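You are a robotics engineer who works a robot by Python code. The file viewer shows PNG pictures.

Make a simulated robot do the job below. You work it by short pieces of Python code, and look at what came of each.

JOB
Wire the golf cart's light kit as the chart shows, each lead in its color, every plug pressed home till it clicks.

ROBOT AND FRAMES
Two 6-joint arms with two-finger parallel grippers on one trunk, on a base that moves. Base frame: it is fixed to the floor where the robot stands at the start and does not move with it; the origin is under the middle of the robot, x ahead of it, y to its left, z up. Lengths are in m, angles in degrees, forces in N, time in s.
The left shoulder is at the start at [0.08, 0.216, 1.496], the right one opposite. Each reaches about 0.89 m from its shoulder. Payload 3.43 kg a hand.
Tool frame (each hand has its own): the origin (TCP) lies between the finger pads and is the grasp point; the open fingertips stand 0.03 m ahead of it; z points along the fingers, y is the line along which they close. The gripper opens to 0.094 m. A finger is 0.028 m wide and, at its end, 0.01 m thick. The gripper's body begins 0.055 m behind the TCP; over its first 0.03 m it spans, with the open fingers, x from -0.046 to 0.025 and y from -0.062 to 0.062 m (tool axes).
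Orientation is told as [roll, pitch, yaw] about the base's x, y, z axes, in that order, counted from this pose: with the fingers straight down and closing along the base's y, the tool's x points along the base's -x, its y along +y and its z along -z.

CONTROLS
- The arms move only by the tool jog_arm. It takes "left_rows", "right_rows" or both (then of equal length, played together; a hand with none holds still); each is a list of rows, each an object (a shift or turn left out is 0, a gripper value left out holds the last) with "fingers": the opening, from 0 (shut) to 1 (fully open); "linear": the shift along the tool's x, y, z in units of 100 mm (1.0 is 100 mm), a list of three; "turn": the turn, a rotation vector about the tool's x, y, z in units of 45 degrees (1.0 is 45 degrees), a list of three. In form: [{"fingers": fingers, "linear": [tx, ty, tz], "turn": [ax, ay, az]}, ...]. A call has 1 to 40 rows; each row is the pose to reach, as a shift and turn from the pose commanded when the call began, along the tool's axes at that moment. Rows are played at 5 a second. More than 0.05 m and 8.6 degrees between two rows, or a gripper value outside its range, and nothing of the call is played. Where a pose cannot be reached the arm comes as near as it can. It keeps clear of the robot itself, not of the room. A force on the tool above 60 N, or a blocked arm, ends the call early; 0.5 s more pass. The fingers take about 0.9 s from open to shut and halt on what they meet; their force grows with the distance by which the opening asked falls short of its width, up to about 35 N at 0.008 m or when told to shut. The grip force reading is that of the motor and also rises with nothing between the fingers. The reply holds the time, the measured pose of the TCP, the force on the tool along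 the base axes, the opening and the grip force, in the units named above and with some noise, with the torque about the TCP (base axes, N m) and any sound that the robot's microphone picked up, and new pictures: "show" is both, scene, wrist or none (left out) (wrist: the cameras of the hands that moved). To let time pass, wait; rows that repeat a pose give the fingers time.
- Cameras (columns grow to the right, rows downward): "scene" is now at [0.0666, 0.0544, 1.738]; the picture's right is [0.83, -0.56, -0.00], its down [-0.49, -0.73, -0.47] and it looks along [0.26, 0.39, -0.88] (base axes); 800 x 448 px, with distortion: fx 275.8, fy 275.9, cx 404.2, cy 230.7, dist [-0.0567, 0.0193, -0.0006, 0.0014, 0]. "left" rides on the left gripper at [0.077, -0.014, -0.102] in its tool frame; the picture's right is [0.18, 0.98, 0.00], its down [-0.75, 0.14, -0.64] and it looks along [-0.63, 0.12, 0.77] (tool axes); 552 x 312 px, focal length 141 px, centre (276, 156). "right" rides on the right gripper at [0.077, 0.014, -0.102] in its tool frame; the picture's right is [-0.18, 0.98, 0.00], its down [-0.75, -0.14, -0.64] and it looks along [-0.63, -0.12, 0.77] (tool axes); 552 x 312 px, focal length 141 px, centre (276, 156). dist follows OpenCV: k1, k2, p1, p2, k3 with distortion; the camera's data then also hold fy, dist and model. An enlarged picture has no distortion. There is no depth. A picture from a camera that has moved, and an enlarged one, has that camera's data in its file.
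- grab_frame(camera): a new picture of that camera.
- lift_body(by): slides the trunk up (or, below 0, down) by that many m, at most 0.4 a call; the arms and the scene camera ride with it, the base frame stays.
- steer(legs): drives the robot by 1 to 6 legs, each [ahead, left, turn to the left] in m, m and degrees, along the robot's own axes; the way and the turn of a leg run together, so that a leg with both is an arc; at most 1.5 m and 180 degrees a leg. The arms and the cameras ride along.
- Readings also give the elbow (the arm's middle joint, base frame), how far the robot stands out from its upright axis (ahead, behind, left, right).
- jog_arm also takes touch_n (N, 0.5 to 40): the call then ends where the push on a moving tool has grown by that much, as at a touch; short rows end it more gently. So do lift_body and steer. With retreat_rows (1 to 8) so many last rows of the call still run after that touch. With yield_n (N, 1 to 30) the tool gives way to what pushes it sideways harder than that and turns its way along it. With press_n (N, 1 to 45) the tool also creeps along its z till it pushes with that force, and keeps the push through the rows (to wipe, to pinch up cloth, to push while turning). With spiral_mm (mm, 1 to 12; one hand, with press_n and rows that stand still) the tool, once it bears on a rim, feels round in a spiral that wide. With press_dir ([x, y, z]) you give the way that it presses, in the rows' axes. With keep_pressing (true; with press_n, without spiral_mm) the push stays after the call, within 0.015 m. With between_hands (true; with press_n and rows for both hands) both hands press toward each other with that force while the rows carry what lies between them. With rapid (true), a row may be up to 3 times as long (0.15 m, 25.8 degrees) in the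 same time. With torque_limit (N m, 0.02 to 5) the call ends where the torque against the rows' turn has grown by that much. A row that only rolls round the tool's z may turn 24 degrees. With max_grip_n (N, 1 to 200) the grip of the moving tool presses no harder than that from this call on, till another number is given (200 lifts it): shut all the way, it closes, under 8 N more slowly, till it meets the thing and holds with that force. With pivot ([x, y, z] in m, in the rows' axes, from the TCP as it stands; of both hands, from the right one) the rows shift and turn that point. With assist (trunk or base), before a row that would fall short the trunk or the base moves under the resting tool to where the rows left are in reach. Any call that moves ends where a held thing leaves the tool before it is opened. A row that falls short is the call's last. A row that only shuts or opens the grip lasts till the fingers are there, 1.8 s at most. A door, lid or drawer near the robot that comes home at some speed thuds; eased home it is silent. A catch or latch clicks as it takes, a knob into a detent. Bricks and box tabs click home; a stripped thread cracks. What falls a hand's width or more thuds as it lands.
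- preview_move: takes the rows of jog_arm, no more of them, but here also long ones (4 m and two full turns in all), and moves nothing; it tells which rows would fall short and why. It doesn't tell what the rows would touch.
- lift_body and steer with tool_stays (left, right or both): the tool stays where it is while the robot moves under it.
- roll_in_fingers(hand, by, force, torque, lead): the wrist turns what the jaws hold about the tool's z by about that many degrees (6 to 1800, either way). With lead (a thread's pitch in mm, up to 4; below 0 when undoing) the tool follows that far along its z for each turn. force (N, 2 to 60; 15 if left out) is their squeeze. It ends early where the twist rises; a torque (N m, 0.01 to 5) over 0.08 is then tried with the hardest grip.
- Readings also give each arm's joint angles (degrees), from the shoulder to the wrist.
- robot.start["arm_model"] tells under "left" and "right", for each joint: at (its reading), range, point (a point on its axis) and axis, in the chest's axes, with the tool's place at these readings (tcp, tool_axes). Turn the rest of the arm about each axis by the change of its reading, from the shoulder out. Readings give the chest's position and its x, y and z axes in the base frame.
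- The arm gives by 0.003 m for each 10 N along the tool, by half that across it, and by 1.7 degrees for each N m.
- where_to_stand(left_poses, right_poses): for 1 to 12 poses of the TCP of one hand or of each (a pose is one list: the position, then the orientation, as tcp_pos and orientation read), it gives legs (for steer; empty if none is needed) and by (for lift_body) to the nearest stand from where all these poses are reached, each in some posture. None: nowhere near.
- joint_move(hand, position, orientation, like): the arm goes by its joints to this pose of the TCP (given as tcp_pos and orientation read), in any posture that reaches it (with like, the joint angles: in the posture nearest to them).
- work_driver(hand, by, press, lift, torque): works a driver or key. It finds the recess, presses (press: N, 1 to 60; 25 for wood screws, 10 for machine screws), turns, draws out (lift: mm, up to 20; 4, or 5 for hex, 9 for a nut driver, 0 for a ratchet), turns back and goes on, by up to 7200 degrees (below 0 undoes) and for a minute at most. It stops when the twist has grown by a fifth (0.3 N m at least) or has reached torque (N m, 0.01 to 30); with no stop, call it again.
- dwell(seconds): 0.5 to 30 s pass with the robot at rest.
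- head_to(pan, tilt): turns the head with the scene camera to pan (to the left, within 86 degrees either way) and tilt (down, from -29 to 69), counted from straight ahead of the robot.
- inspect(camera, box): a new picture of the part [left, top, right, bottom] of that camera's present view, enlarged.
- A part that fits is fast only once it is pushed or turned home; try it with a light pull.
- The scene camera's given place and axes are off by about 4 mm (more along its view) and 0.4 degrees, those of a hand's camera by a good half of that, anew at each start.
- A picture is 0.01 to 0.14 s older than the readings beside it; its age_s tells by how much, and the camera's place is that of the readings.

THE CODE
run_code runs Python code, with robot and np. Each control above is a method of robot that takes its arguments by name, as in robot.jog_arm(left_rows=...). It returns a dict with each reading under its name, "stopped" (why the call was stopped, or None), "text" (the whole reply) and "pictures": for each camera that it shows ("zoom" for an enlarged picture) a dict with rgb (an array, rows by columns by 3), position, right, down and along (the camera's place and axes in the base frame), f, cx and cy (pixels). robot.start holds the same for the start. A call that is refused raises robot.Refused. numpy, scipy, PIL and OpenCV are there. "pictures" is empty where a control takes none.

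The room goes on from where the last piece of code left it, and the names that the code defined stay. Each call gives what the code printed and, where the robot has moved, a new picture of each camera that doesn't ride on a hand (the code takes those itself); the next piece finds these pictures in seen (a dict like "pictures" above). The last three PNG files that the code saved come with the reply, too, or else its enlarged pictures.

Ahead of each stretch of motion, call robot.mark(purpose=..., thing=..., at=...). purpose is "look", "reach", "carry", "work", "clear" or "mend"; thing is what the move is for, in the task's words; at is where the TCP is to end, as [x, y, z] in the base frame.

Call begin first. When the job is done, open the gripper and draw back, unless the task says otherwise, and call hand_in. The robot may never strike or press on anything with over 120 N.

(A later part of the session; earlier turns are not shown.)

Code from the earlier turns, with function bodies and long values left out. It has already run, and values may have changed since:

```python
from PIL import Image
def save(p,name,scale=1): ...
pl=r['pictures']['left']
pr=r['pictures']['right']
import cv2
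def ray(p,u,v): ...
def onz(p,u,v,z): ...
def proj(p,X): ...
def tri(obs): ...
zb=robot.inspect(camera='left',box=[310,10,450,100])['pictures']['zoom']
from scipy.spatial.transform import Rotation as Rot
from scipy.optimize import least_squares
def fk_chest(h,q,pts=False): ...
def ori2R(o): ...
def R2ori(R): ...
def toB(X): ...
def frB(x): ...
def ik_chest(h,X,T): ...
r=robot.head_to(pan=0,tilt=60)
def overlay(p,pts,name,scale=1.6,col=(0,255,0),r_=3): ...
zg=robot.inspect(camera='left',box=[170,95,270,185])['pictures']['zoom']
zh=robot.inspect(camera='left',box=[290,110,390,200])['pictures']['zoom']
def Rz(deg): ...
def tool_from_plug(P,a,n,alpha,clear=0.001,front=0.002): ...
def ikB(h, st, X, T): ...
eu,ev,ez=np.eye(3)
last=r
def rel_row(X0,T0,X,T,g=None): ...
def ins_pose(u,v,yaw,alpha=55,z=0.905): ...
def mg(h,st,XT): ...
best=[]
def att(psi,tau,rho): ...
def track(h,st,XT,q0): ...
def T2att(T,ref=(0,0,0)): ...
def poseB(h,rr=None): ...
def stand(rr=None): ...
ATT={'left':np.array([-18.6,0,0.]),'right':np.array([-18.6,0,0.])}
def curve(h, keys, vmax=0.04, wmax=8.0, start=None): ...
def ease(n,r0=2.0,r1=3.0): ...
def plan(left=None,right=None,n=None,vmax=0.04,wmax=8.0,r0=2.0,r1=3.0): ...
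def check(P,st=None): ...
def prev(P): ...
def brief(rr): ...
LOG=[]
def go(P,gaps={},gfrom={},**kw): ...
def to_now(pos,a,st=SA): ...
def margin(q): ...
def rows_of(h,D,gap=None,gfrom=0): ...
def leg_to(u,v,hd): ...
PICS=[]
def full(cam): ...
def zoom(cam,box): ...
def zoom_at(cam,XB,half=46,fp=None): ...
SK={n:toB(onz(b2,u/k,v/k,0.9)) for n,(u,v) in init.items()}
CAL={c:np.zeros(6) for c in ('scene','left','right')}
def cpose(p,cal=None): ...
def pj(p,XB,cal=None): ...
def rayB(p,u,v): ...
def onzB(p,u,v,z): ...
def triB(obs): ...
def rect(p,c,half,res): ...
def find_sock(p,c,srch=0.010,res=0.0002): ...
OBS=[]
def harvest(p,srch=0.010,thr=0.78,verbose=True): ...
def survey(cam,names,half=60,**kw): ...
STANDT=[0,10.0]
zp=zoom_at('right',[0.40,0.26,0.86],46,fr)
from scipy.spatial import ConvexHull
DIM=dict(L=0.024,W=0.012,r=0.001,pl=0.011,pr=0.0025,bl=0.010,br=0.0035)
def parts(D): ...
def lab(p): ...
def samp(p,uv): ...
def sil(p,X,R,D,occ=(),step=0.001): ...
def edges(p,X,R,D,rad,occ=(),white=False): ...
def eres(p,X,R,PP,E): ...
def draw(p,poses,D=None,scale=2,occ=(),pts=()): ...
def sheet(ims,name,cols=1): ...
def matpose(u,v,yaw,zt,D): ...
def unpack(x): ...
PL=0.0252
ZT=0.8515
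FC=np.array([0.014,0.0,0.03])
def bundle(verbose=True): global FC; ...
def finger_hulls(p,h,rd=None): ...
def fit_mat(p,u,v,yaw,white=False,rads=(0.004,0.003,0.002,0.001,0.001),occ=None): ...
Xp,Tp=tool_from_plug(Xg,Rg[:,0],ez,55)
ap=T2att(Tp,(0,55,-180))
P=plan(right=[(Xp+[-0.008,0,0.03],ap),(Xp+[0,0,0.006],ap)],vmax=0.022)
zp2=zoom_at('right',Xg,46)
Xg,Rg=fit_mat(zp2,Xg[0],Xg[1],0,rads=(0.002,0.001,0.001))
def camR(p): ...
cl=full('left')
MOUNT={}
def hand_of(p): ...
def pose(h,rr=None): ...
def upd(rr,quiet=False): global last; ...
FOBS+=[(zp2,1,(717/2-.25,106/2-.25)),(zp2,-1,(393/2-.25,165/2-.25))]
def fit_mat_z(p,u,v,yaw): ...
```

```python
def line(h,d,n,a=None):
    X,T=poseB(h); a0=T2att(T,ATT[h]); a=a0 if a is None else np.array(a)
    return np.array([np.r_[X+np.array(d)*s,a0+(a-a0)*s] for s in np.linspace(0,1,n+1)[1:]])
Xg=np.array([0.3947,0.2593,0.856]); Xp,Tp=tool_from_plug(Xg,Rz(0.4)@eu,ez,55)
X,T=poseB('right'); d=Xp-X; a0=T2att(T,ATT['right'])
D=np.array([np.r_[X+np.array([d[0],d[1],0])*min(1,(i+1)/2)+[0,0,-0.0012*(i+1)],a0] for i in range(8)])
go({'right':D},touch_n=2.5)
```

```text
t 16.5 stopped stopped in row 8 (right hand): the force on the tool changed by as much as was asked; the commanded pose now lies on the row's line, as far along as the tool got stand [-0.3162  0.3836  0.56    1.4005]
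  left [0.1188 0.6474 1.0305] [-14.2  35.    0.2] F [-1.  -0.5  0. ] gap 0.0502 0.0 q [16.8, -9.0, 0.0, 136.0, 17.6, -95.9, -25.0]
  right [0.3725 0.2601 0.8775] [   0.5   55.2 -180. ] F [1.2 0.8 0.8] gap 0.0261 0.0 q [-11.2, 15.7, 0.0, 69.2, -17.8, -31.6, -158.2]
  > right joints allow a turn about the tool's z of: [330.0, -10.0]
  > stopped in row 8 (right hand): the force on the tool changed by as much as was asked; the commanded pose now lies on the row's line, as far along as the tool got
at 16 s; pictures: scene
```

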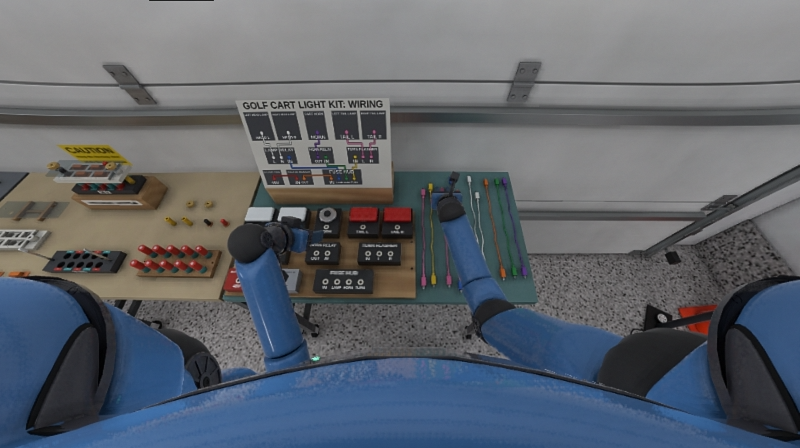

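```python
ZT=0.849
X,T=poseB('right'); a0=T2att(T,ATT['right'])
D=np.array([np.r_[X+[0,-0.0005,0.0008],a0]]*3)
go({'right':D},gaps={'right':0.0})
zp3=zoom_at('right',Xg,46); fit_mat_z(zp3,0.3947,0.2593,0); Xg,Rg=fit_mat(zp3,0.3947,0.2593,0,rads=(0.002,0.001,0.001))
sheet([draw(zp3,[(Xg,Rg)],occ=finger_hulls(zp3,'right'))],'a.png')
```

```text
t 17.6 stopped None stand [-0.3158  0.3837  0.56    1.4005]
  left [0.1204 0.6467 1.0303] [-14.1  35.    0.2] F [-0.1  0.3  0.7] gap 0.0502 0.1 q [16.8, -9.0, 0.0, 136.0, 17.6, -95.9, -25.0]
  right [0.3716 0.2614 0.8803] [   0.4   55.  -180. ] F [-0.1  0.4  0.9] gap 0.0114 34.9 q [-11.2, 15.6, 0.0, 69.5, -17.7, -31.9, -158.3]
  > right joints allow a turn about the tool's z of: [330.0, -10.0]
plug [ 0.4043  0.2627 -7.2133  0.83  ] 0.58
plug [  0.3942   0.2643 -17.2361] n 17 rms 2.13
at 18 s; pictures: scene, a.png
```

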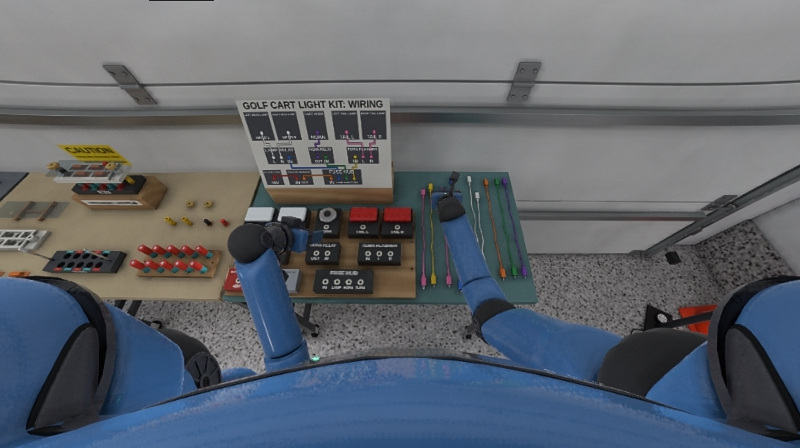

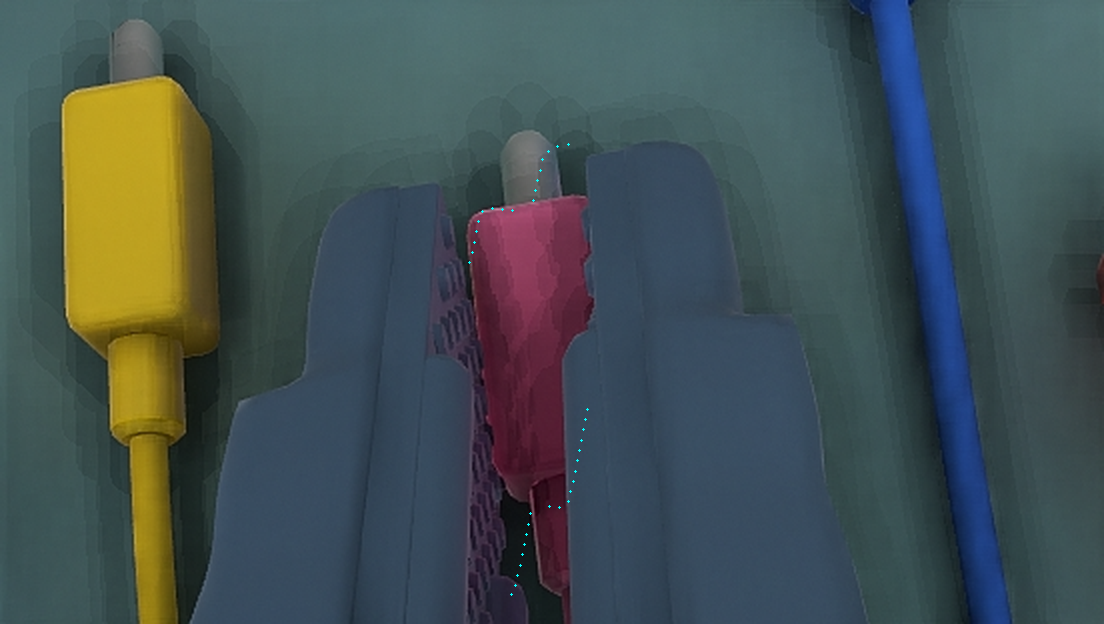

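```python
for l in LOG[2:]:
    print(l['time_s'],'L rd',toB(l['left_tcp_pos']),'cam',toB(l['left_cp'][0]),'| R rd',toB(l['right_tcp_pos']),'cam',toB(l['right_cp'][0]))
def inhand_pose(x):
    # x: tool x,y,z of the plug's middle, slant (deg/1000) -> plug frame in the tool frame
    al=np.radians(x[3]*1000); a=np.array([np.cos(al),0,np.sin(al)]); n=np.array([np.sin(al),0,-np.cos(al)])
    return np.array(x[:3]),np.stack([a,np.cross(n,a),n],1)
def held(h,x,rd=None):
    X,T=poseB(h,rd); c,R=inhand_pose(x); return X+T@c,T@R
def hand_x(h,Xg,Rg,rd=None):
    X,T=poseB(h,rd); c=T.T@(Xg-X); a=T.T@Rg[:,0]; return np.r_[c[0],0,c[2],np.degrees(np.arctan2(a[2],a[0]))/1000]
def lip_hulls(p,h,rd):
    X,T=poseB(h,rd); g=rd[h+'_finger_gap']/2; out=[]
    for s in (1,-1):
        uv=pj(p,np.array([X+T@np.array([x_,s*y_,z_]) for x_ in(0.011,0.0145) for y_ in (g-0.0015,g+0.01) for z_ in (0.013,-0.05)]))
        if (uv>-9000).all(): out.append(ConvexHull(uv))
    return out
def own_occ(p,h):
    X,T=poseB(h,p['rd']); g=p['rd'][h+'_finger_gap']/2; s=1 if h=='right' else -1
    uv=pj(p,np.array([X+T@np.array([x_,s*y_,z_]) for x_ in(-0.0143,0.0143) for y_ in (g+0.0002,g+0.011) for z_ in (0.0305,-0.05)]))
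    return [ConvexHull(uv)]+lip_hulls(p,h,p['rd'])
def fit_hand(p,h,x0,sd=(0.002,0.0004,0.002,0.002),white=False,rads=(0.002,0.0015,0.001,0.0008),xs=None):
    x=np.array(x0 if xs is None else xs,float); PP=parts(DIM); occ=own_occ(p,h)
    for rad in rads:
        E=edges(p,*held(h,x,p['rd']),DIM,rad,occ,white)
        so=least_squares(lambda x:np.r_[eres(p,*held(h,x,p['rd']),PP,E)/0.7,(x-x0)/np.array(sd)],x,loss='soft_l1',f_scale=1.0,x_scale=1e-3); x=so.x
    print('in hand',np.round(x*1000,2),'n',len(E),'rms',np.std(so.fun[:-4]*0.7).round(2)); return x
x0=hand_x('right',np.array([0.3947,0.2593,0.855]),Rz(0.4)); print(x0*1000)
HX={}; HX['right']=fit_hand(zp3,'right',x0)
sheet([draw(zp3,[held('right',HX['right'])],occ=own_occ(zp3,'right'))],'a.png')
```

```text
12.4 L rd [0.12   0.6477 1.0309] cam [0.1193 0.6474 1.031 ] | R rd [0.326  0.2503 0.9712] cam [0.3273 0.2505 0.9703]
Traceback (most recent call last):
  File "code29", line 3, in <module>
    print(l['time_s'],'L rd',toB(l['left_tcp_pos']),'cam',toB(l['left_cp'][0]),'| R rd',toB(l['right_tcp_pos']),'cam',toB(l['right_cp'][0]))
                                                              ~^^^^^^^^^^^
KeyError: 'left_cp'
at 18 s; pictures: none, as the robot has not moved
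```

```python
for l in LOG[2:]:
    if 'left_cp' in l and 'right_cp' in l: print(l['time_s'],'L rd',toB(l['left_tcp_pos']),'cam',toB(l['left_cp'][0]),'| R rd',toB(l['right_tcp_pos']),'cam',toB(l['right_cp'][0]))
def inhand_pose(x):
    al=np.radians(x[3]*1000); a=np.array([np.cos(al),0,np.sin(al)]); n=np.array([np.sin(al),0,-np.cos(al)])
    return np.array(x[:3]),np.stack([a,np.cross(n,a),n],1)
def held(h,x,rd=None):
    X,T=poseB(h,rd); c,R=inhand_pose(x); return X+T@c,T@R
def hand_x(h,Xg,Rg,rd=None):
    X,T=poseB(h,rd); c=T.T@(Xg-X); a=T.T@Rg[:,0]; return np.r_[c[0],0,c[2],np.degrees(np.arctan2(a[2],a[0]))/1000]
def lip_hulls(p,h,rd):
    X,T=poseB(h,rd); g=rd[h+'_finger_gap']/2; out=[]
    for s in (1,-1):
        uv=pj(p,np.array([X+T@np.array([x_,s*y_,z_]) for x_ in(0.011,0.0145) for y_ in (g-0.0015,g+0.01) for z_ in (0.013,-0.05)]))
        if (uv>-9000).all(): out.append(ConvexHull(uv))
    return out
def own_occ(p,h):
    X,T=poseB(h,p['rd']); g=p['rd'][h+'_finger_gap']/2; s=1 if h=='right' else -1
    uv=pj(p,np.array([X+T@np.array([x_,s*y_,z_]) for x_ in(-0.0143,0.0143) for y_ in (g+0.0002,g+0.011) for z_ in (0.0305,-0.05)]))
    return [ConvexHull(uv)]+lip_hulls(p,h,p['rd'])
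def fit_hand(p,h,x0,sd=(0.002,0.0004,0.002,0.002),white=False,rads=(0.002,0.0015,0.001,0.0008),xs=None):
    x=np.array(x0 if xs is None else xs,float); PP=parts(DIM); occ=own_occ(p,h)
    for rad in rads:
        E=edges(p,*held(h,x,p['rd']),DIM,rad,occ,white)
        so=least_squares(lambda x:np.r_[eres(p,*held(h,x,p['rd']),PP,E)/0.7,(x-x0)/np.array(sd)],x,loss='soft_l1',f_scale=1.0,x_scale=1e-3); x=so.x
    print('in hand',np.round(x*1000,2),'n',len(E),'rms',np.std(so.fun[:-4]*0.7).round(2)); return x
x0=hand_x('right',np.array([0.3947,0.2593,0.855]),Rz(0.4)); print(x0*1000)
HX={}; HX['right']=fit_hand(zp3,'right',x0)
sheet([draw(zp3,[held('right',HX['right'])],occ=own_occ(zp3,'right'))],'a.png')
```

```text
12.4 L rd [0.12   0.6477 1.0309] cam [0.1193 0.6474 1.031 ] | R rd [0.326  0.2503 0.9712] cam [0.3273 0.2505 0.9703]
14.3 L rd [0.1204 0.647  1.0294] cam [0.1191 0.6475 1.0305] | R rd [0.372  0.2574 0.8863] cam [0.3731 0.2571 0.8847]
16.5 L rd [0.12   0.6469 1.0295] cam [0.1188 0.6474 1.0305] | R rd [0.3711 0.2608 0.8799] cam [0.3725 0.2601 0.8775]
17.6 L rd [0.1204 0.647  1.0294] cam [0.1204 0.6467 1.0303] | R rd [0.3713 0.2617 0.8806] cam [0.3716 0.2614 0.8803]
[-7.512   0.     33.43   55.0097]
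in hand [-6.18  0.06 31.4  52.97] n 56 rms 0.91
at 18 s; pictures: a.png
```

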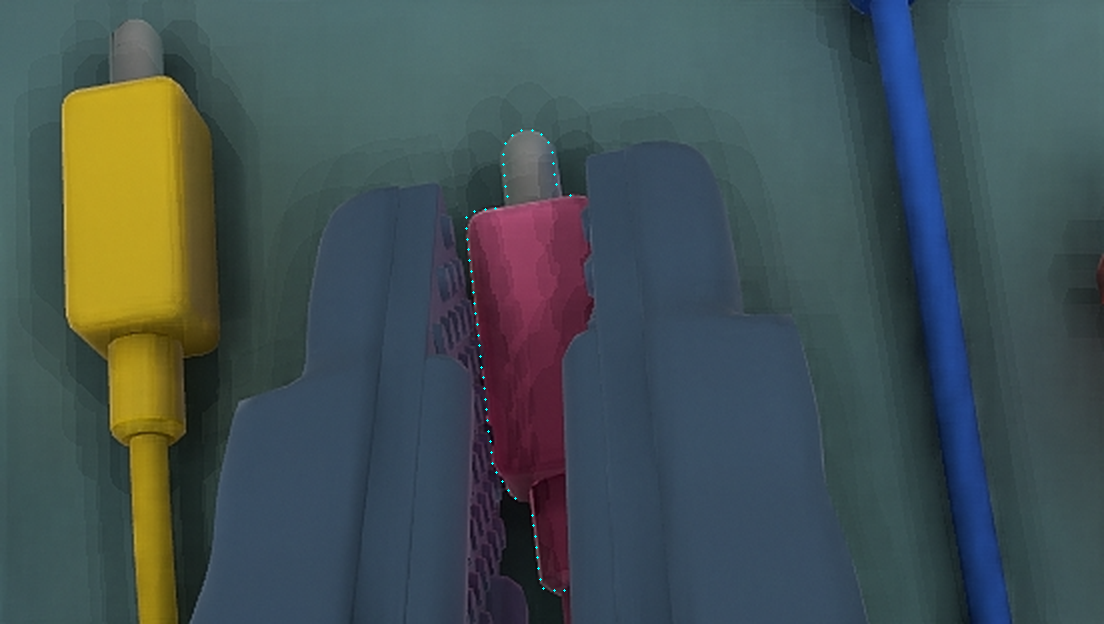

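```python
ZT=0.850
def fuse(rr,h,p):
    Xc,Tc=hand_of(p); Xr=np.array(rr[h+'_tcp_pos']); Tr=ori2R(rr[h+'_orientation'])
    return 0.45*Xc+0.55*Xr,Rot.from_matrix([Tc,Tr]).mean().as_matrix()
def upd(rr,quiet=False):
    global last
    for h in ('left','right'): rr[h+'_cp']=fuse(rr,h,dict(robot.grab_frame(camera=h)['pictures'][h],cam=h))
    last=rr; LOG.append({k:v for k,v in rr.items() if k!='pictures'})
    for h in ('left','right'): ATT[h]=T2att(poseB(h)[1],ATT[h])
    if not quiet: brief(rr)
    return rr
def retie(p):
    h=p['cam']
    if h=='scene': return p
    X,T=p['rd'][h+'_cp']; off,Rm=MOUNT[h]; Rc=T@Rm
    p['position']=X+T@off; p['right'],p['down'],p['along']=Rc[:,0],Rc[:,1],Rc[:,2]; return p
def zoom(cam,box):
    p=robot.inspect(camera=cam,box=[float(b) for b in box])['pictures']['zoom']; p['cam']=cam; p['t']=last['time_s']; p['rd']=LOG[-1]; PICS.append(p); p['id']=len(PICS)-1; return retie(p)
def full(cam):
    p=robot.grab_frame(camera=cam)['pictures'][cam]; p['cam']=cam; p['t']=last['time_s']; p['rd']=LOG[-1]; return retie(p)
done=set()
for p in PICS+[zg,zh,zb]:
    if p['cam']!='scene':
        if 'rd' not in p: p['rd']=r
        key=(id(p['rd']),p['cam'])
        if key not in done: p['rd'][p['cam']+'_cp']=fuse(p['rd'],p['cam'],p); done.add(key)
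        retie(p)
upd(last,True)
import inspect as _i
POSESD=[.0005]*3+[.0008]*3
def bundle(verbose=True):
    global FC
    names=sorted({o[1] for o in OBS}); ni={n:i for i,n in enumerate(names)}; cams=['scene','left','right']
    grp=sorted({(o[0]['cam'],o[0]['t']) for o in OBS}); gi={g:i for i,g in enumerate(grp)}; ns=len(STANDT)
    oi=np.array([ni[o[1]] for o in OBS]); ci=np.array([cams.index(o[0]['cam']) for o in OBS]); og=np.array([gi[(o[0]['cam'],o[0]['t'])] for o in OBS])
    si=np.array([np.searchsorted(STANDT,o[0]['t'],'right')-1 for o in OBS])
    zero={c:np.zeros(6) for c in cams}; PP=[cpose(o[0],zero) for o in OBS]; O=np.array([p[0] for p in PP]); Rc=np.array([p[1] for p in PP])
    xy=np.array([[(o[2][0]-o[0]['cx'])/o[0]['f'],(o[2][1]-o[0]['cy'])/o[0]['f']] for o in OBS]); sg=np.array([0.4/o[0]['f']*(1+ (0.97-min(o[3],0.97))*15)*np.sqrt(1+(np.linalg.norm(x))**2) for o,x in zip(OBS,xy)])
    FP=[(p,)+poseB(p['cam'],p['rd'])+(s,p['rd'][p['cam']+'_finger_gap'],np.array(uv)) for p,s,uv in FOBS]
    N=len(names); G=len(grp); x0=np.r_[np.array([SK[n] for n in names]).ravel(),np.concatenate([CAL[c] for c in cams]),np.zeros(6*G),np.zeros(3*ns),FC]
    i1=3*N; i2=i1+18; i3=i2+6*G; i4=i3+3*ns
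    pr=np.r_[[.003,.003,.006],[.006]*3,([.002,.002,.003]+[.0035]*3)*2]
    def res(x):
        S=x[:i1].reshape(N,3); c=x[i1:i2].reshape(3,6); g=x[i2:i3].reshape(-1,6); s=x[i3:i4].reshape(ns,3); fc=x[i4:]
        X=S[oi].copy(); d=s[si]; X[:,0]+=d[:,0]-d[:,2]*(X[:,1]-0.6); X[:,1]+=d[:,1]+d[:,2]*(X[:,0]-0.13)
        e=c[ci]+g[og]; q=np.einsum('nji,nj->ni',Rc,X-O)-e[:,:3]; q=Rot.from_rotvec(-e[:,3:]).apply(q)
        r1=((q[:,:2]/q[:,2:]-xy)/sg[:,None]).ravel()
        sp=np.tile([.001,.001,.002],(ns,1)); sp[-1]=1e-5
        cal=dict(zip(cams,c)); r2=[(pj(p,Xh+Th@np.array([fc[0],sn*(gp/2+fc[1]),fc[2]]),cal)-uv)/1.2 for p,Xh,Th,sn,gp,uv in FP]
        return np.r_[r1,np.concatenate(r2),(fc-[0.014,0,0.03])/[.0007,.001,.0007],c.ravel()/pr,(g/np.array(POSESD)).ravel(),(s/sp).ravel(),(S[:,2]-S[:,2].mean())/0.0001]
    so=least_squares(res,x0,loss='soft_l1',f_scale=2.0,x_scale=1e-3,max_nfev=15); x=so.x
    cov=np.sqrt(np.diag(np.linalg.inv(so.jac.T@so.jac))); FC=x[i4:].copy()
    for n in names: SK[n]=x[3*ni[n]:3*ni[n]+3].copy()
    for i,c in enumerate(cams): CAL[c]=x[i1+6*i:i1+6*i+6].copy()
    if verbose:
        print('obs',len(OBS),'rms',np.sqrt(np.mean(so.fun[:2*len(OBS)]**2)).round(2),'z',np.mean([SK[n][2] for n in names]).round(4),'sd socket mm',np.round(cov[:i1].reshape(N,3).mean(0)*1000,2),'stand',np.round(x[i3:i4]*1000,1),'FC',FC)
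        for i,c in enumerate(cams): print(' ',c,np.round(CAL[c][:3]*1000,2),np.round(np.degrees(CAL[c][3:]),2),'sd',np.round(cov[i1+6*i:i1+6*i+3]*1000,2))
        g=x[i2:i3].reshape(-1,6); print('  pose noise mm/deg',np.round(np.sqrt((g[:,:3]**2).mean())*1000,2),np.round(np.degrees(np.sqrt((g[:,3:]**2).mean())),3))
bundle()
P=plan(right=[((0.362,0.26,0.93),(0,55,-178)),((0.21,0.235,1.11),(20,66,-110)),((0.205,0.235,1.255),(22,70,-105))],left=[((0.11,0.40,1.02),(-40,35,0))],vmax=0.03,r1=6)
check(P); prev(P)
```

```text
obs 61 rms 0.12 z 0.8885 sd socket mm [1.   0.74 0.94] stand [ 0.3  0.  -0.2 -0.  -0.   0. ] FC [0.0136 0.001  0.03  ]
  scene [-0.64  0.74 -0.95] [-0.3  -0.2   0.16] sd [1.89 2.26 2.03]
  left [-2.11  1.5  -0.01] [-0.09  0.1  -0.15] sd [0.41 0.67 0.93]
  right [-1.51 -2.76 -1.14] [ 0.03 -0.26  0.02] sd [0.33 0.81 1.63]
  pose noise mm/deg 0.21 0.011
left 20 rows; margin 10.1 max step 2.8 end [-26.  -5.   0. 130.   8. -91. -12.]
right 20 rows; margin 0.7 max step 7.4 end [   2.   10.    0.  146.   22.  -88. -114.]
every row is in reach
at 18 s; pictures: scene
```

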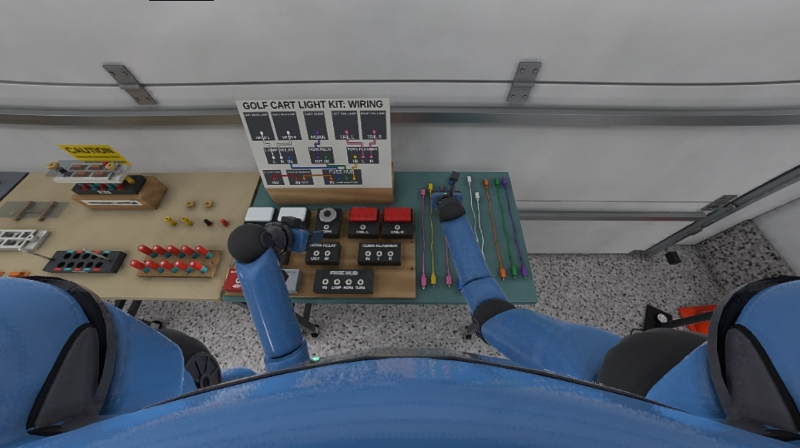

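```python
P=plan(right=[((0.364,0.26,0.93),(0,55,-178)),((0.225,0.235,1.11),(22,65,-110)),((0.222,0.235,1.26),(25,68,-105))],left=[((0.11,0.42,1.02),(-42,35,0))],vmax=0.028,r1=7)
check(P)
robot.mark(purpose='carry',thing='first pink lead',at=frB([0.222,0.235,1.26]).tolist())
go(P)
def both(name='c.png',rot=True):
    ims=[]
    for h in ('left','right'):
        im=Image.fromarray(full(h)['rgb']).resize((1104,624),Image.LANCZOS); ims.append(im.rotate(180) if rot else im)
    sheet(ims,name)
both()
sz=zoom('scene',[330,100,560,310]); save(sz,'a.png',1.6)
```

```text
left 21 rows; margin 10.3 max step 2.4 end [-22.  -6.   0. 131.  12. -92. -17.]
right 21 rows; margin 4.4 max step 6.9 end [   3.   14.    0.  143.   26.  -91. -116.]
t 22.2 stopped None stand [-0.3159  0.3835  0.56    1.4005]
  left [0.1108 0.4192 1.0219] [-42.1  34.9  -0.1] F [-0.5  0.7  0.4] gap 0.0502 0.1 q [-21.9, -5.9, 0.0, 131.3, 11.8, -92.2, -16.7]
  right [0.2227 0.2348 1.2593] [  25.1   67.9 -104.9] F [-0.4  0.3 -0.3] gap 0.0114 35.3 q [3.5, 14.6, 0.0, 142.5, 26.0, -91.7, -115.5]
  > left joints allow a turn about the tool's z of: [150.0, -180.0]
  > right joints allow a turn about the tool's z of: [280.0, -50.0]
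at 24 s; pictures: scene, c.png, a.png
```

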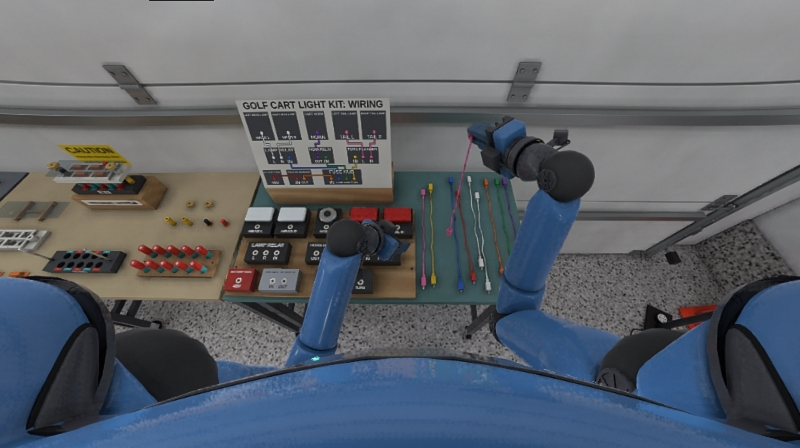

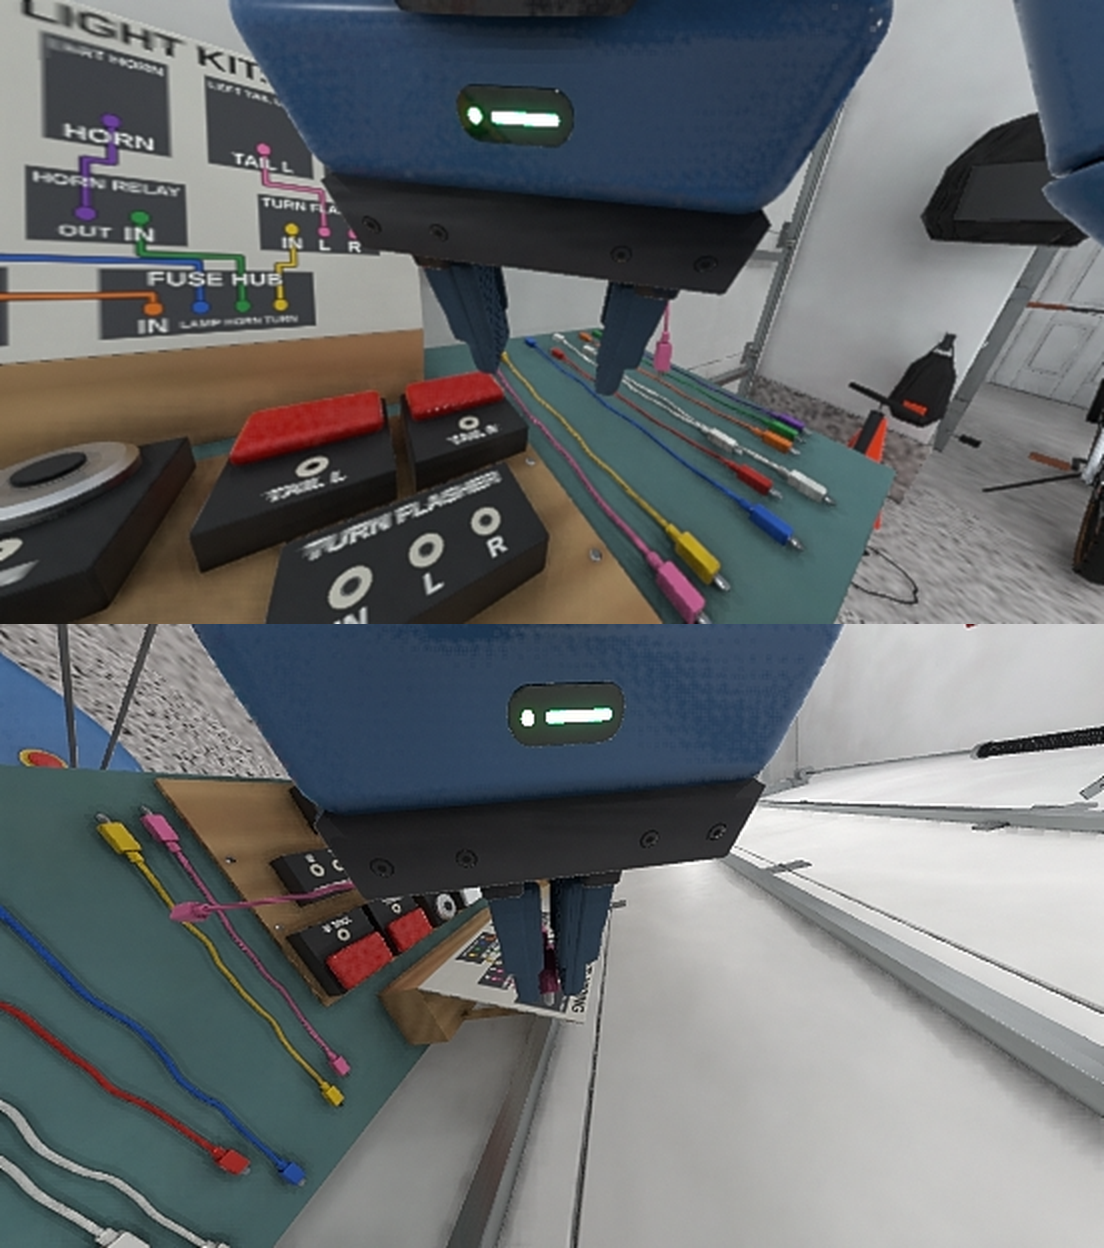

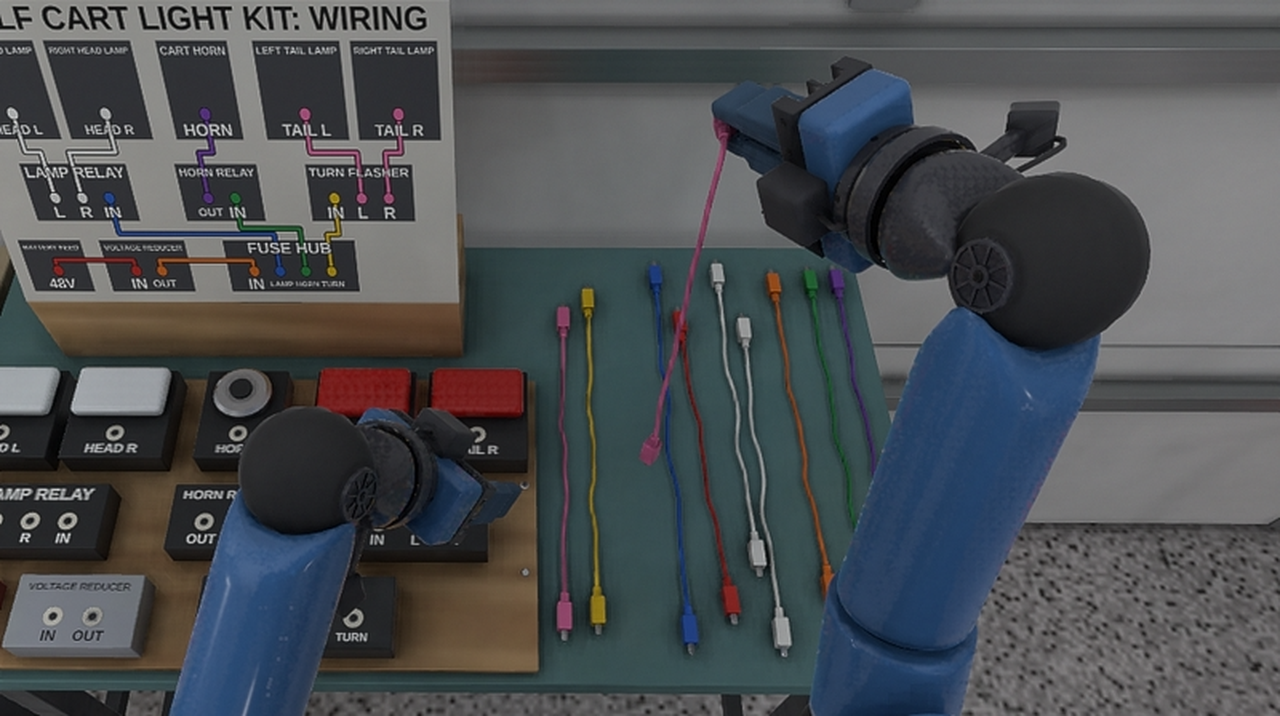

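```python
import time
fl=full('left'); fs=full('scene')
Xh,e=triB([(fl,(1104-664)/2,(624-355)/2),(sz,651/1.6,450/1.6)]); print(Xh,e)
def chroma_mask(p,c0,tol=22):
    L=lab(p); ch=L[...,1:]; d=c0[1:]/np.linalg.norm(c0[1:]); al=ch@d; pe=np.abs(ch@np.array([-d[1],d[0]]))
    return (al>0.45*np.linalg.norm(c0[1:]))&(pe<0.3*al+3)
def blob(p,c0,near,rpx):
    m=chroma_mask(p,c0).astype(np.uint8); dt=cv2.distanceTransform(m,cv2.DIST_L2,5)
    yy,xx=np.mgrid[:m.shape[0],:m.shape[1]]; dt=dt*(np.hypot(xx-near[0],yy-near[1])<rpx)
    k_=dt>0.7*dt.max(); return np.array([xx[k_].mean(),yy[k_].mean()])
cpink=np.median(samp(zp,pj(zp,np.array([[0.3947,0.2593,0.86],[0.39,0.2593,0.86]]))),0); print(cpink)
ims=[]
for i in range(8):
    t0=time.time(); a=zoom_at('left',Xh,46,fl); uv=blob(a,cpink,pj(a,Xh),90); print(round(time.time()-t0,2),a['age_s'],np.round(uv,1),onzB(a,*uv,Xh[2]))
    ims.append(Image.fromarray(a['rgb']).rotate(180))
sheet(ims,'a.png',2)
```

```text
[0.1558 0.2628 0.9698] [0.0077 0.0077]
[48.8276 41.4304 -4.7682]
code33:11: RuntimeWarning: Mean of empty slice.
  k_=dt>0.7*dt.max(); return np.array([xx[k_].mean(),yy[k_].mean()])
numpy/_core/_methods.py:144: RuntimeWarning: invalid value encountered in scalar divide
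  ret = ret.dtype.type(ret / rcount)
0.52 0.019 [nan nan] [nan nan nan]
0.26 0.019 [nan nan] [nan nan nan]
0.26 0.019 [nan nan] [nan nan nan]
0.26 0.019 [nan nan] [nan nan nan]
0.26 0.019 [nan nan] [nan nan nan]
0.27 0.019 [nan nan] [nan nan nan]
0.27 0.019 [nan nan] [nan nan nan]
0.27 0.019 [nan nan] [nan nan nan]
at 25 s; pictures: a.png
```

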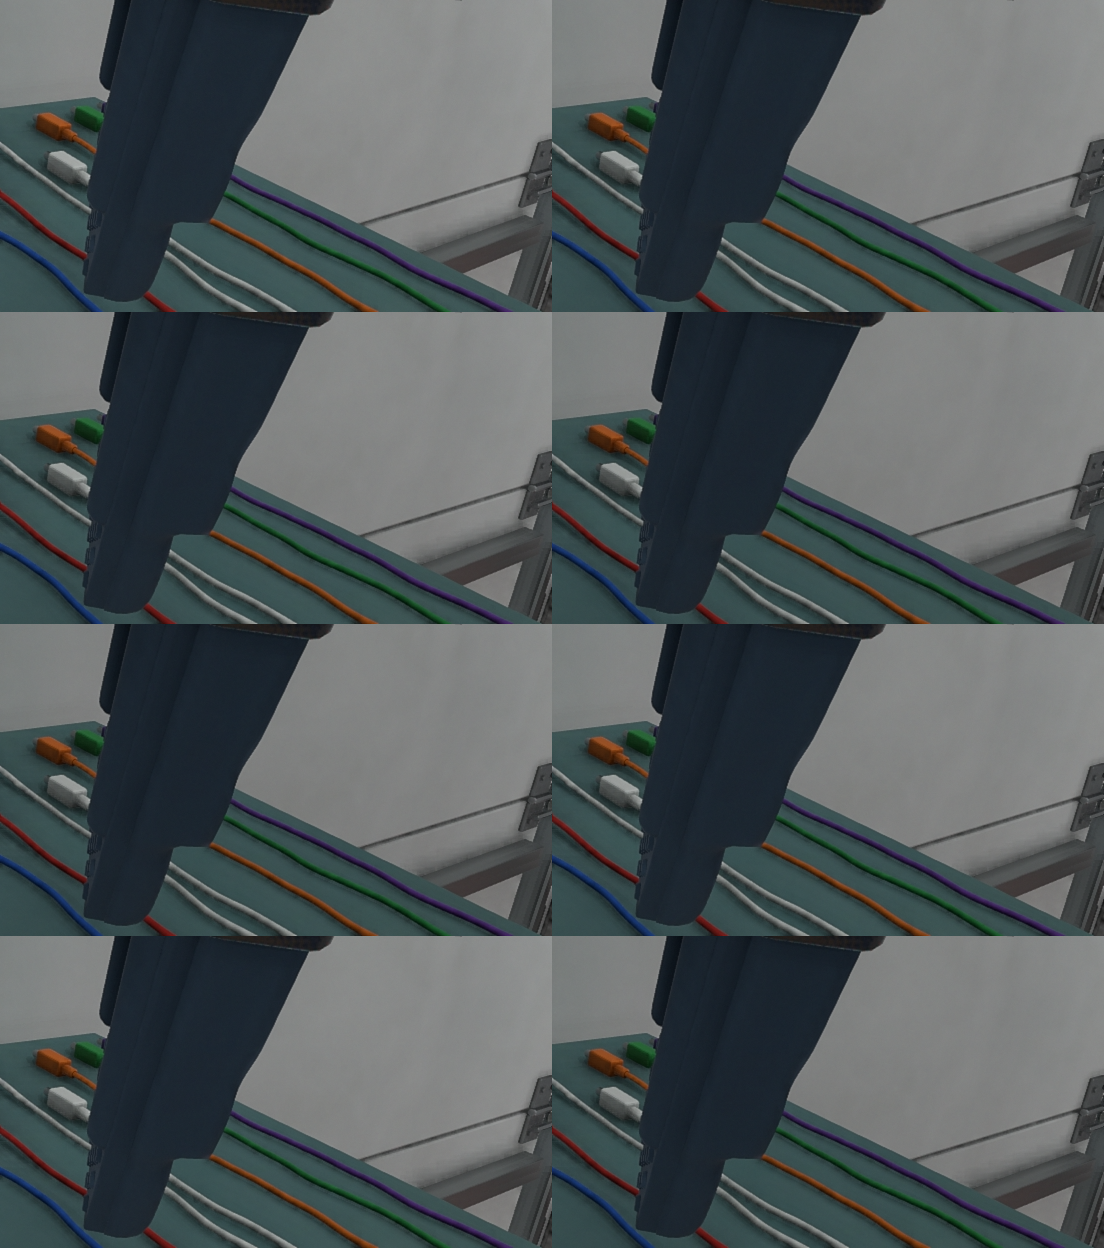

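```python
b4=zoom('scene',[215,200,400,305]); harvest(b4,0.012,0.7)
Xc,Rc_=held('right',HX['right']); top=Xc-Rc_[:,0]*0.0223; print('boot end',top)
def seek(cam,c0,guess,half):
    a=zoom_at(cam,guess,half); m=chroma_mask(a,c0).astype(np.uint8); return a
fs=full('scene'); ims=[]
def track_plug(guess,z,c0,half=40):
    a=zoom_at('scene',guess,half,fs); uv=blob(a,c0,pj(a,guess),200); return a,onzB(a,*uv,z)
G=np.array([top[0],top[1],0.955])
a,X=track_plug(G,0.955,cpink); print(X); ims.append(Image.fromarray(a['rgb']).resize((400,224)))
for i in range(5):
    rr=robot.dwell(seconds=0.5); a,X=track_plug(G,0.955,cpink); print(rr['time_s'],X); ims.append(Image.fromarray(a['rgb']).resize((400,224)))
upd(rr,True); sheet(ims,'a.png',3)
```

```text
scene 29 [('HORN', [0.1, 0.0], 0.96), ('TAILR', [0.2, -0.1], 0.74), ('LRIN', [0.1, 0.0], 0.97), ('HROUT', [0.0, 0.0], 0.97), ('HTURN', [-0.1, -0.2], 0.84), ('HEADR', [0.1, -0.1], 0.97), ('HEADL', [0.1, -0.4], 0.97), ('LRR', [0.1, 0.3], 0.97), ('LRL', [0.1, 0.4], 0.97), ('VIN', [-0.2, 4.2], 0.75), ('BAT', [-0.6, 6.0], 0.97)]
boot end [0.2243 0.2565 1.2494]
[0.1818 0.2632 0.955 ]
25.6 [0.1834 0.2633 0.955 ]
26.1 [0.1835 0.2633 0.955 ]
26.6 [0.1835 0.2633 0.955 ]
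27.1 [0.1836 0.2632 0.955 ]
27.6 [0.1835 0.2632 0.955 ]
at 28 s; pictures: scene, a.png
```

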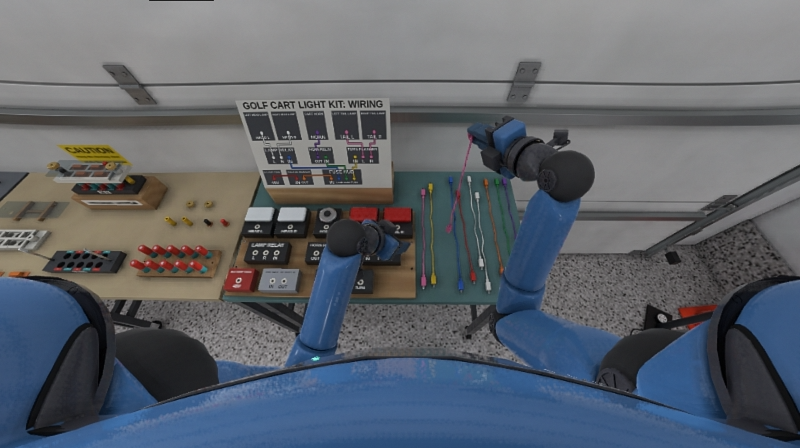

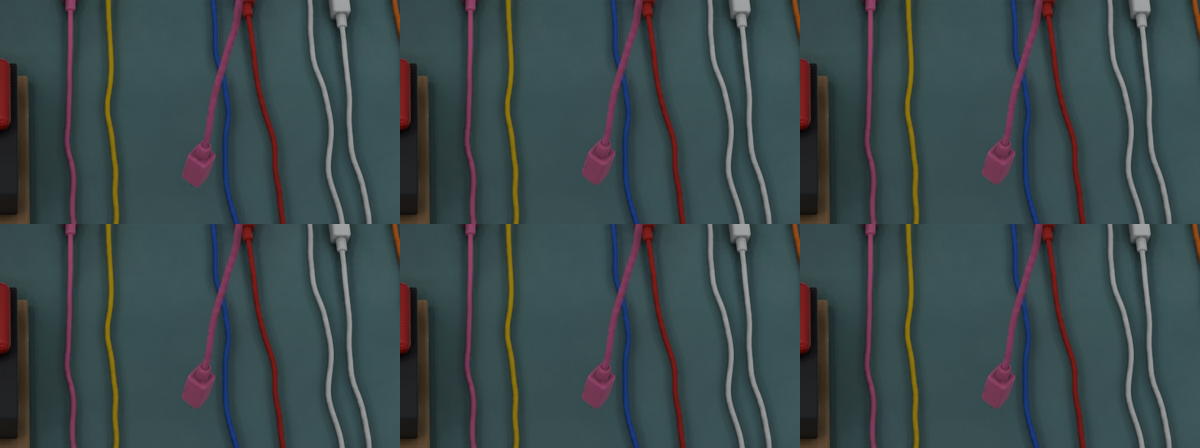

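```python
fr=full('right'); fs=full('scene')
def free_fit(ps,X,R,white=False,rads=(0.004,0.003,0.002,0.0015,0.001,0.001),occs=None,sdo=0.001,sdr=(1,0.25,0.25)):
    PP=parts(DIM); n=len(ps); x=np.zeros(6+2*n); occs=occs or [()]*n
    def un(x,j): return X+x[:3]+cpose(ps[j])[1][:,:2]@x[6+2*j:8+2*j],R@Rot.from_rotvec(x[3:6]*100).as_matrix()
    for rad in rads:
        EE=[edges(p,*un(x,j),DIM,rad,occs[j],white) for j,p in enumerate(ps)]
        w=np.array([sdo if j else 1e-5 for j in range(n)]).repeat(2)
        so=least_squares(lambda x:np.concatenate([eres(p,*un(x,j),PP,EE[j])/0.7 for j,p in enumerate(ps)]+[x[6:]/w,x[:3]/0.01,x[3:6]*100/np.array(sdr)]),x,loss='soft_l1',f_scale=1.0,x_scale=1e-3); x=so.x
    Xf,Rf=un(x,0); m=sum(len(E) for E in EE); cov=np.sqrt(np.diag(np.linalg.inv(so.jac.T@so.jac)))
    print('plug',Xf,'axis',np.round(Rf[:,0],3),'face',round(np.degrees(np.arctan2(-Rf[1,2],-Rf[0,2])),1),'n',[len(E) for E in EE],'rms',(np.std(so.fun[:m])*0.7).round(2),'sd mm',np.round(cov[:3]*1000,2),'deg',np.round(np.degrees(cov[3:6]*100),1),'off',np.round(x[8:]*1000,1))
    return Xf,Rf,[un(x,j) for j in range(n)],float(np.mean(np.minimum(np.abs(so.fun[:m]),3))),m
def upright(psi):
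    n=Rz(psi)@(-eu); return np.stack([-ez,np.cross(n,-ez),n],1)
o,d=rayB(a,*pj(a,X)); G=o+d*(0.21-o[0])/d[0]
hs=zoom_at('scene',G,34,fs); hr=zoom_at('right',G,46,fr)
X2,e=triB([(hs,*blob(hs,cpink,pj(hs,G),60)),(hr,*blob(hr,cpink,pj(hr,G),60))]); print(X2,e)
res=[free_fit([hs,hr],X2,upright(ps_)) for ps_ in (-60,-30,0)]
best=min(res,key=lambda r_:r_[3])
sheet([draw(hs,[best[2][0]],scale=1.4),draw(hr,[best[2][1]])],'a.png')
```

```text
[nan nan nan] [nan nan]
Traceback (most recent call last):
  File "code35", line 18, in <module>
    res=[free_fit([hs,hr],X2,upright(ps_)) for ps_ in (-60,-30,0)]
         ~~~~~~~~^^^^^^^^^^^^^^^^^^^^^^^^^
  File "code35", line 7, in free_fit
    EE=[edges(p,*un(x,j),DIM,rad,occs[j],white) for j,p in enumerate(ps)]
        ~~~~~^^^^^^^^^^^^^^^^^^^^^^^^^^^^^^^^^^
  File "code21", line 30, in edges
    S,sc=sil(p,X,R,D,occ)
         ~~~^^^^^^^^^^^^^
  File "code21", line 18, in sil
    PP=parts(D); UV=[pj(p,X+q@R.T) for q in PP]; Hs=[ConvexHull(u) for u in UV]; out=[]
                                                     ~~~~~~~~~~^^^
ValueError: Points cannot contain NaN
at 28 s; pictures: 119_zoom.png, 120_zoom.png
```

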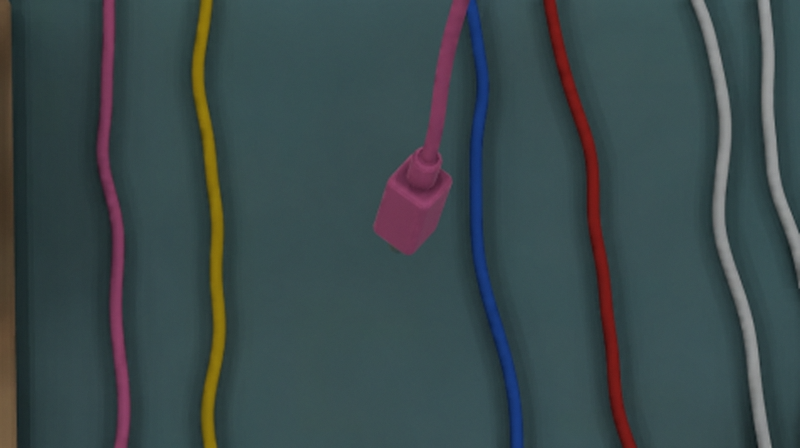

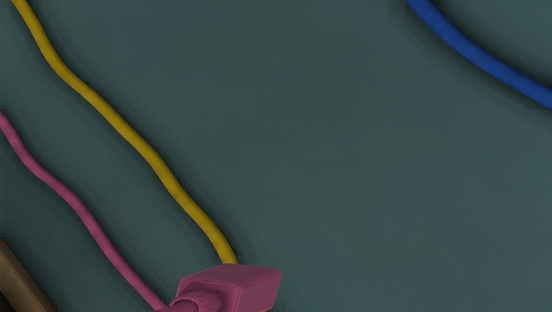

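```python
G,e=triB([(hs,412,208),(hr,232,292)]); print(G,e)
hr=zoom_at('right',G,46,fr)
X2,e=triB([(hs,*blob(hs,cpink,pj(hs,G),60)),(hr,*blob(hr,cpink,pj(hr,G),60))]); print(X2,e)
res=[free_fit([hs,hr],X2,upright(ps_)) for ps_ in (-60,-30,0)]
best=min(res,key=lambda r_:r_[3])
sheet([draw(hs,[best[2][0]],scale=1.4),draw(hr,[best[2][1]])],'a.png')
```

```text
[0.1801 0.2643 0.9591] [0.0004 0.0004]
[0.1801 0.2646 0.9617] [0.0004 0.0004]
plug [0.1798 0.2642 0.961 ] axis [ 0.023  0.02  -1.   ] face -40.5 n [61, 69] rms 0.52 sd mm [0.62 0.19 1.05] deg [0.4 0.2 0.1] off [-1.4 -0.4]
plug [0.1798 0.2642 0.961 ] axis [ 0.023  0.02  -1.   ] face -40.5 n [61, 69] rms 0.52 sd mm [0.62 0.19 1.05] deg [0.4 0.2 0.1] off [-1.4 -0.4]
plug [0.1774 0.265  0.9658] axis [ 0.149  0.086 -0.985] face -13.5 n [49, 48] rms 1.63 sd mm [1.17 0.36 1.98] deg [0.7 0.3 0.2] off [ 0.6 -3.8]
at 28 s; pictures: a.png
```

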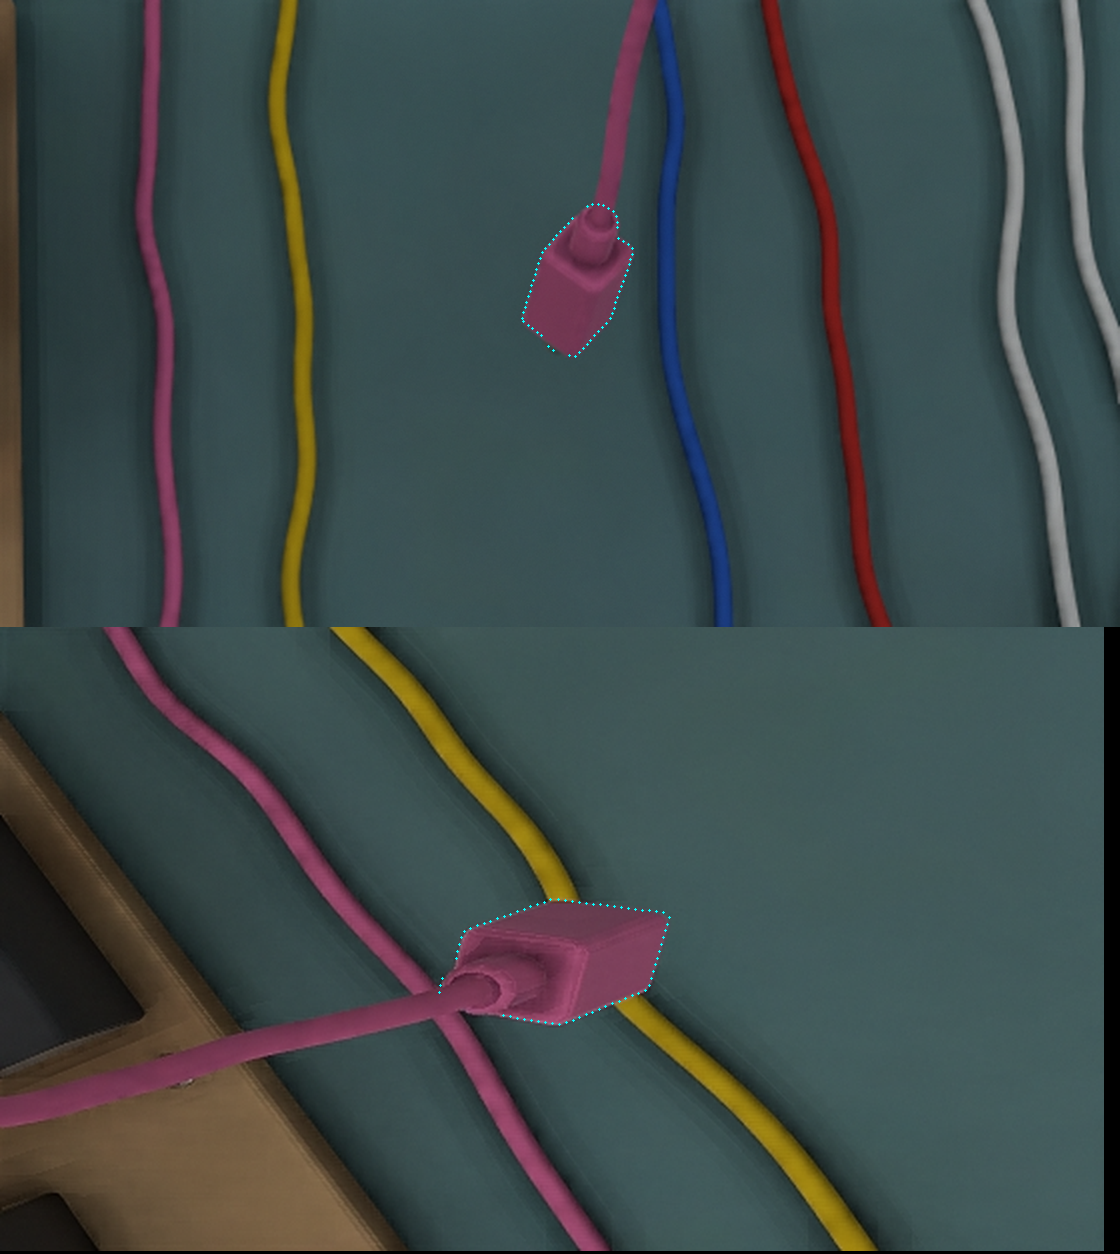

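```python
def want_x(alpha=55,front=0.0026,nn=0.001):
    al=np.radians(alpha); a=np.array([np.cos(al),np.sin(al)]); n=np.array([np.sin(al),-np.cos(al)])
    c=np.linalg.solve(np.array([a,n]),[a@[0.014,0.03]-(PL/2-front),n@[0,0.03]-nn]); return np.array([c[0],0,c[1],alpha/1000])
def tool_for(Xg,Rg,x):
    c,R=inhand_pose(x); T=Rg@R.T; return Xg-T@c,T
def square_to(Rg,psi_pref):
    c=[Rg@Rot.from_euler('x',90*k_,degrees=True).as_matrix() for k_ in range(4)]
    return max(c,key=lambda R:R[:,2]@(Rz(psi_pref)@(-eu)))
Xg,Rg=best[0],square_to(best[1],-35); xl=want_x(); print(xl*1000)
Xp,Tp=tool_for(Xg,Rg,xl); ap=T2att(Tp,(-40,35,0)); print(Xp,ap)
P=plan(left=[(Xp+Rg[:,2]*0.05+[0,0,0.012],ap),(Xp,ap)],vmax=0.03); check(P); prev(P)
robot.mark(purpose='reach',thing='first pink lead, hanging plug',at=frB(Xp).tolist())
go(P)
hl=zoom_at('left',Xg,46); hs=zoom_at('scene',Xg,34)
f=free_fit([hl,hs],Xg,Rg,occs=[finger_hulls(hl,'left'),finger_hulls(hs,'left')],sdo=0.0015,sdr=(0.2,0.1,0.1))
sheet([draw(hl,[f[2][0]]).rotate(180),draw(hs,[f[2][1]],scale=1.38)],'a.png')
print(hand_x('left',f[0],f[1])*1000, poseB('left')[1].T@(f[0]-poseB('left')[0]))
```

```text
[-1.9491  0.     28.9599 55.    ]
[0.1655 0.2756 0.9835] [-38.0455  35.3074   2.9832]
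left 8 rows; margin 16.7 max step 5.1 end [-40.   9.   0. 106.  -1. -80.  -2.]
every row is in reach
t 29.6 stopped None stand [-0.3157  0.3837  0.5618  1.4005]
  left [0.1645 0.2762 0.9823] [-38.1  35.6   3. ] F [0.3 0.6 0.4] gap 0.0502 0.0 q [-39.6, 9.1, 0.0, 106.0, -0.5, -79.5, -2.1]
  right [0.2228 0.2348 1.2593] [  25.1   67.9 -104.9] F [-0.3 -0.2 -0.4] gap 0.0114 34.8 q [3.5, 14.6, 0.0, 142.5, 26.0, -91.7, -115.5]
  > left joints allow a turn about the tool's z of: [170.0, -170.0]
plug [0.1806 0.264  0.9609] axis [-0.015  0.046 -0.999] face -41.7 n [96, 11] rms 0.78 sd mm [0.32 0.21 0.17] deg [0.4 0.5 0.1] off [3.2 3.6]
[-3.9736  0.     29.1558 52.101 ] [-0.004   0.0006  0.0292]
at 30 s; pictures: scene, a.png
```

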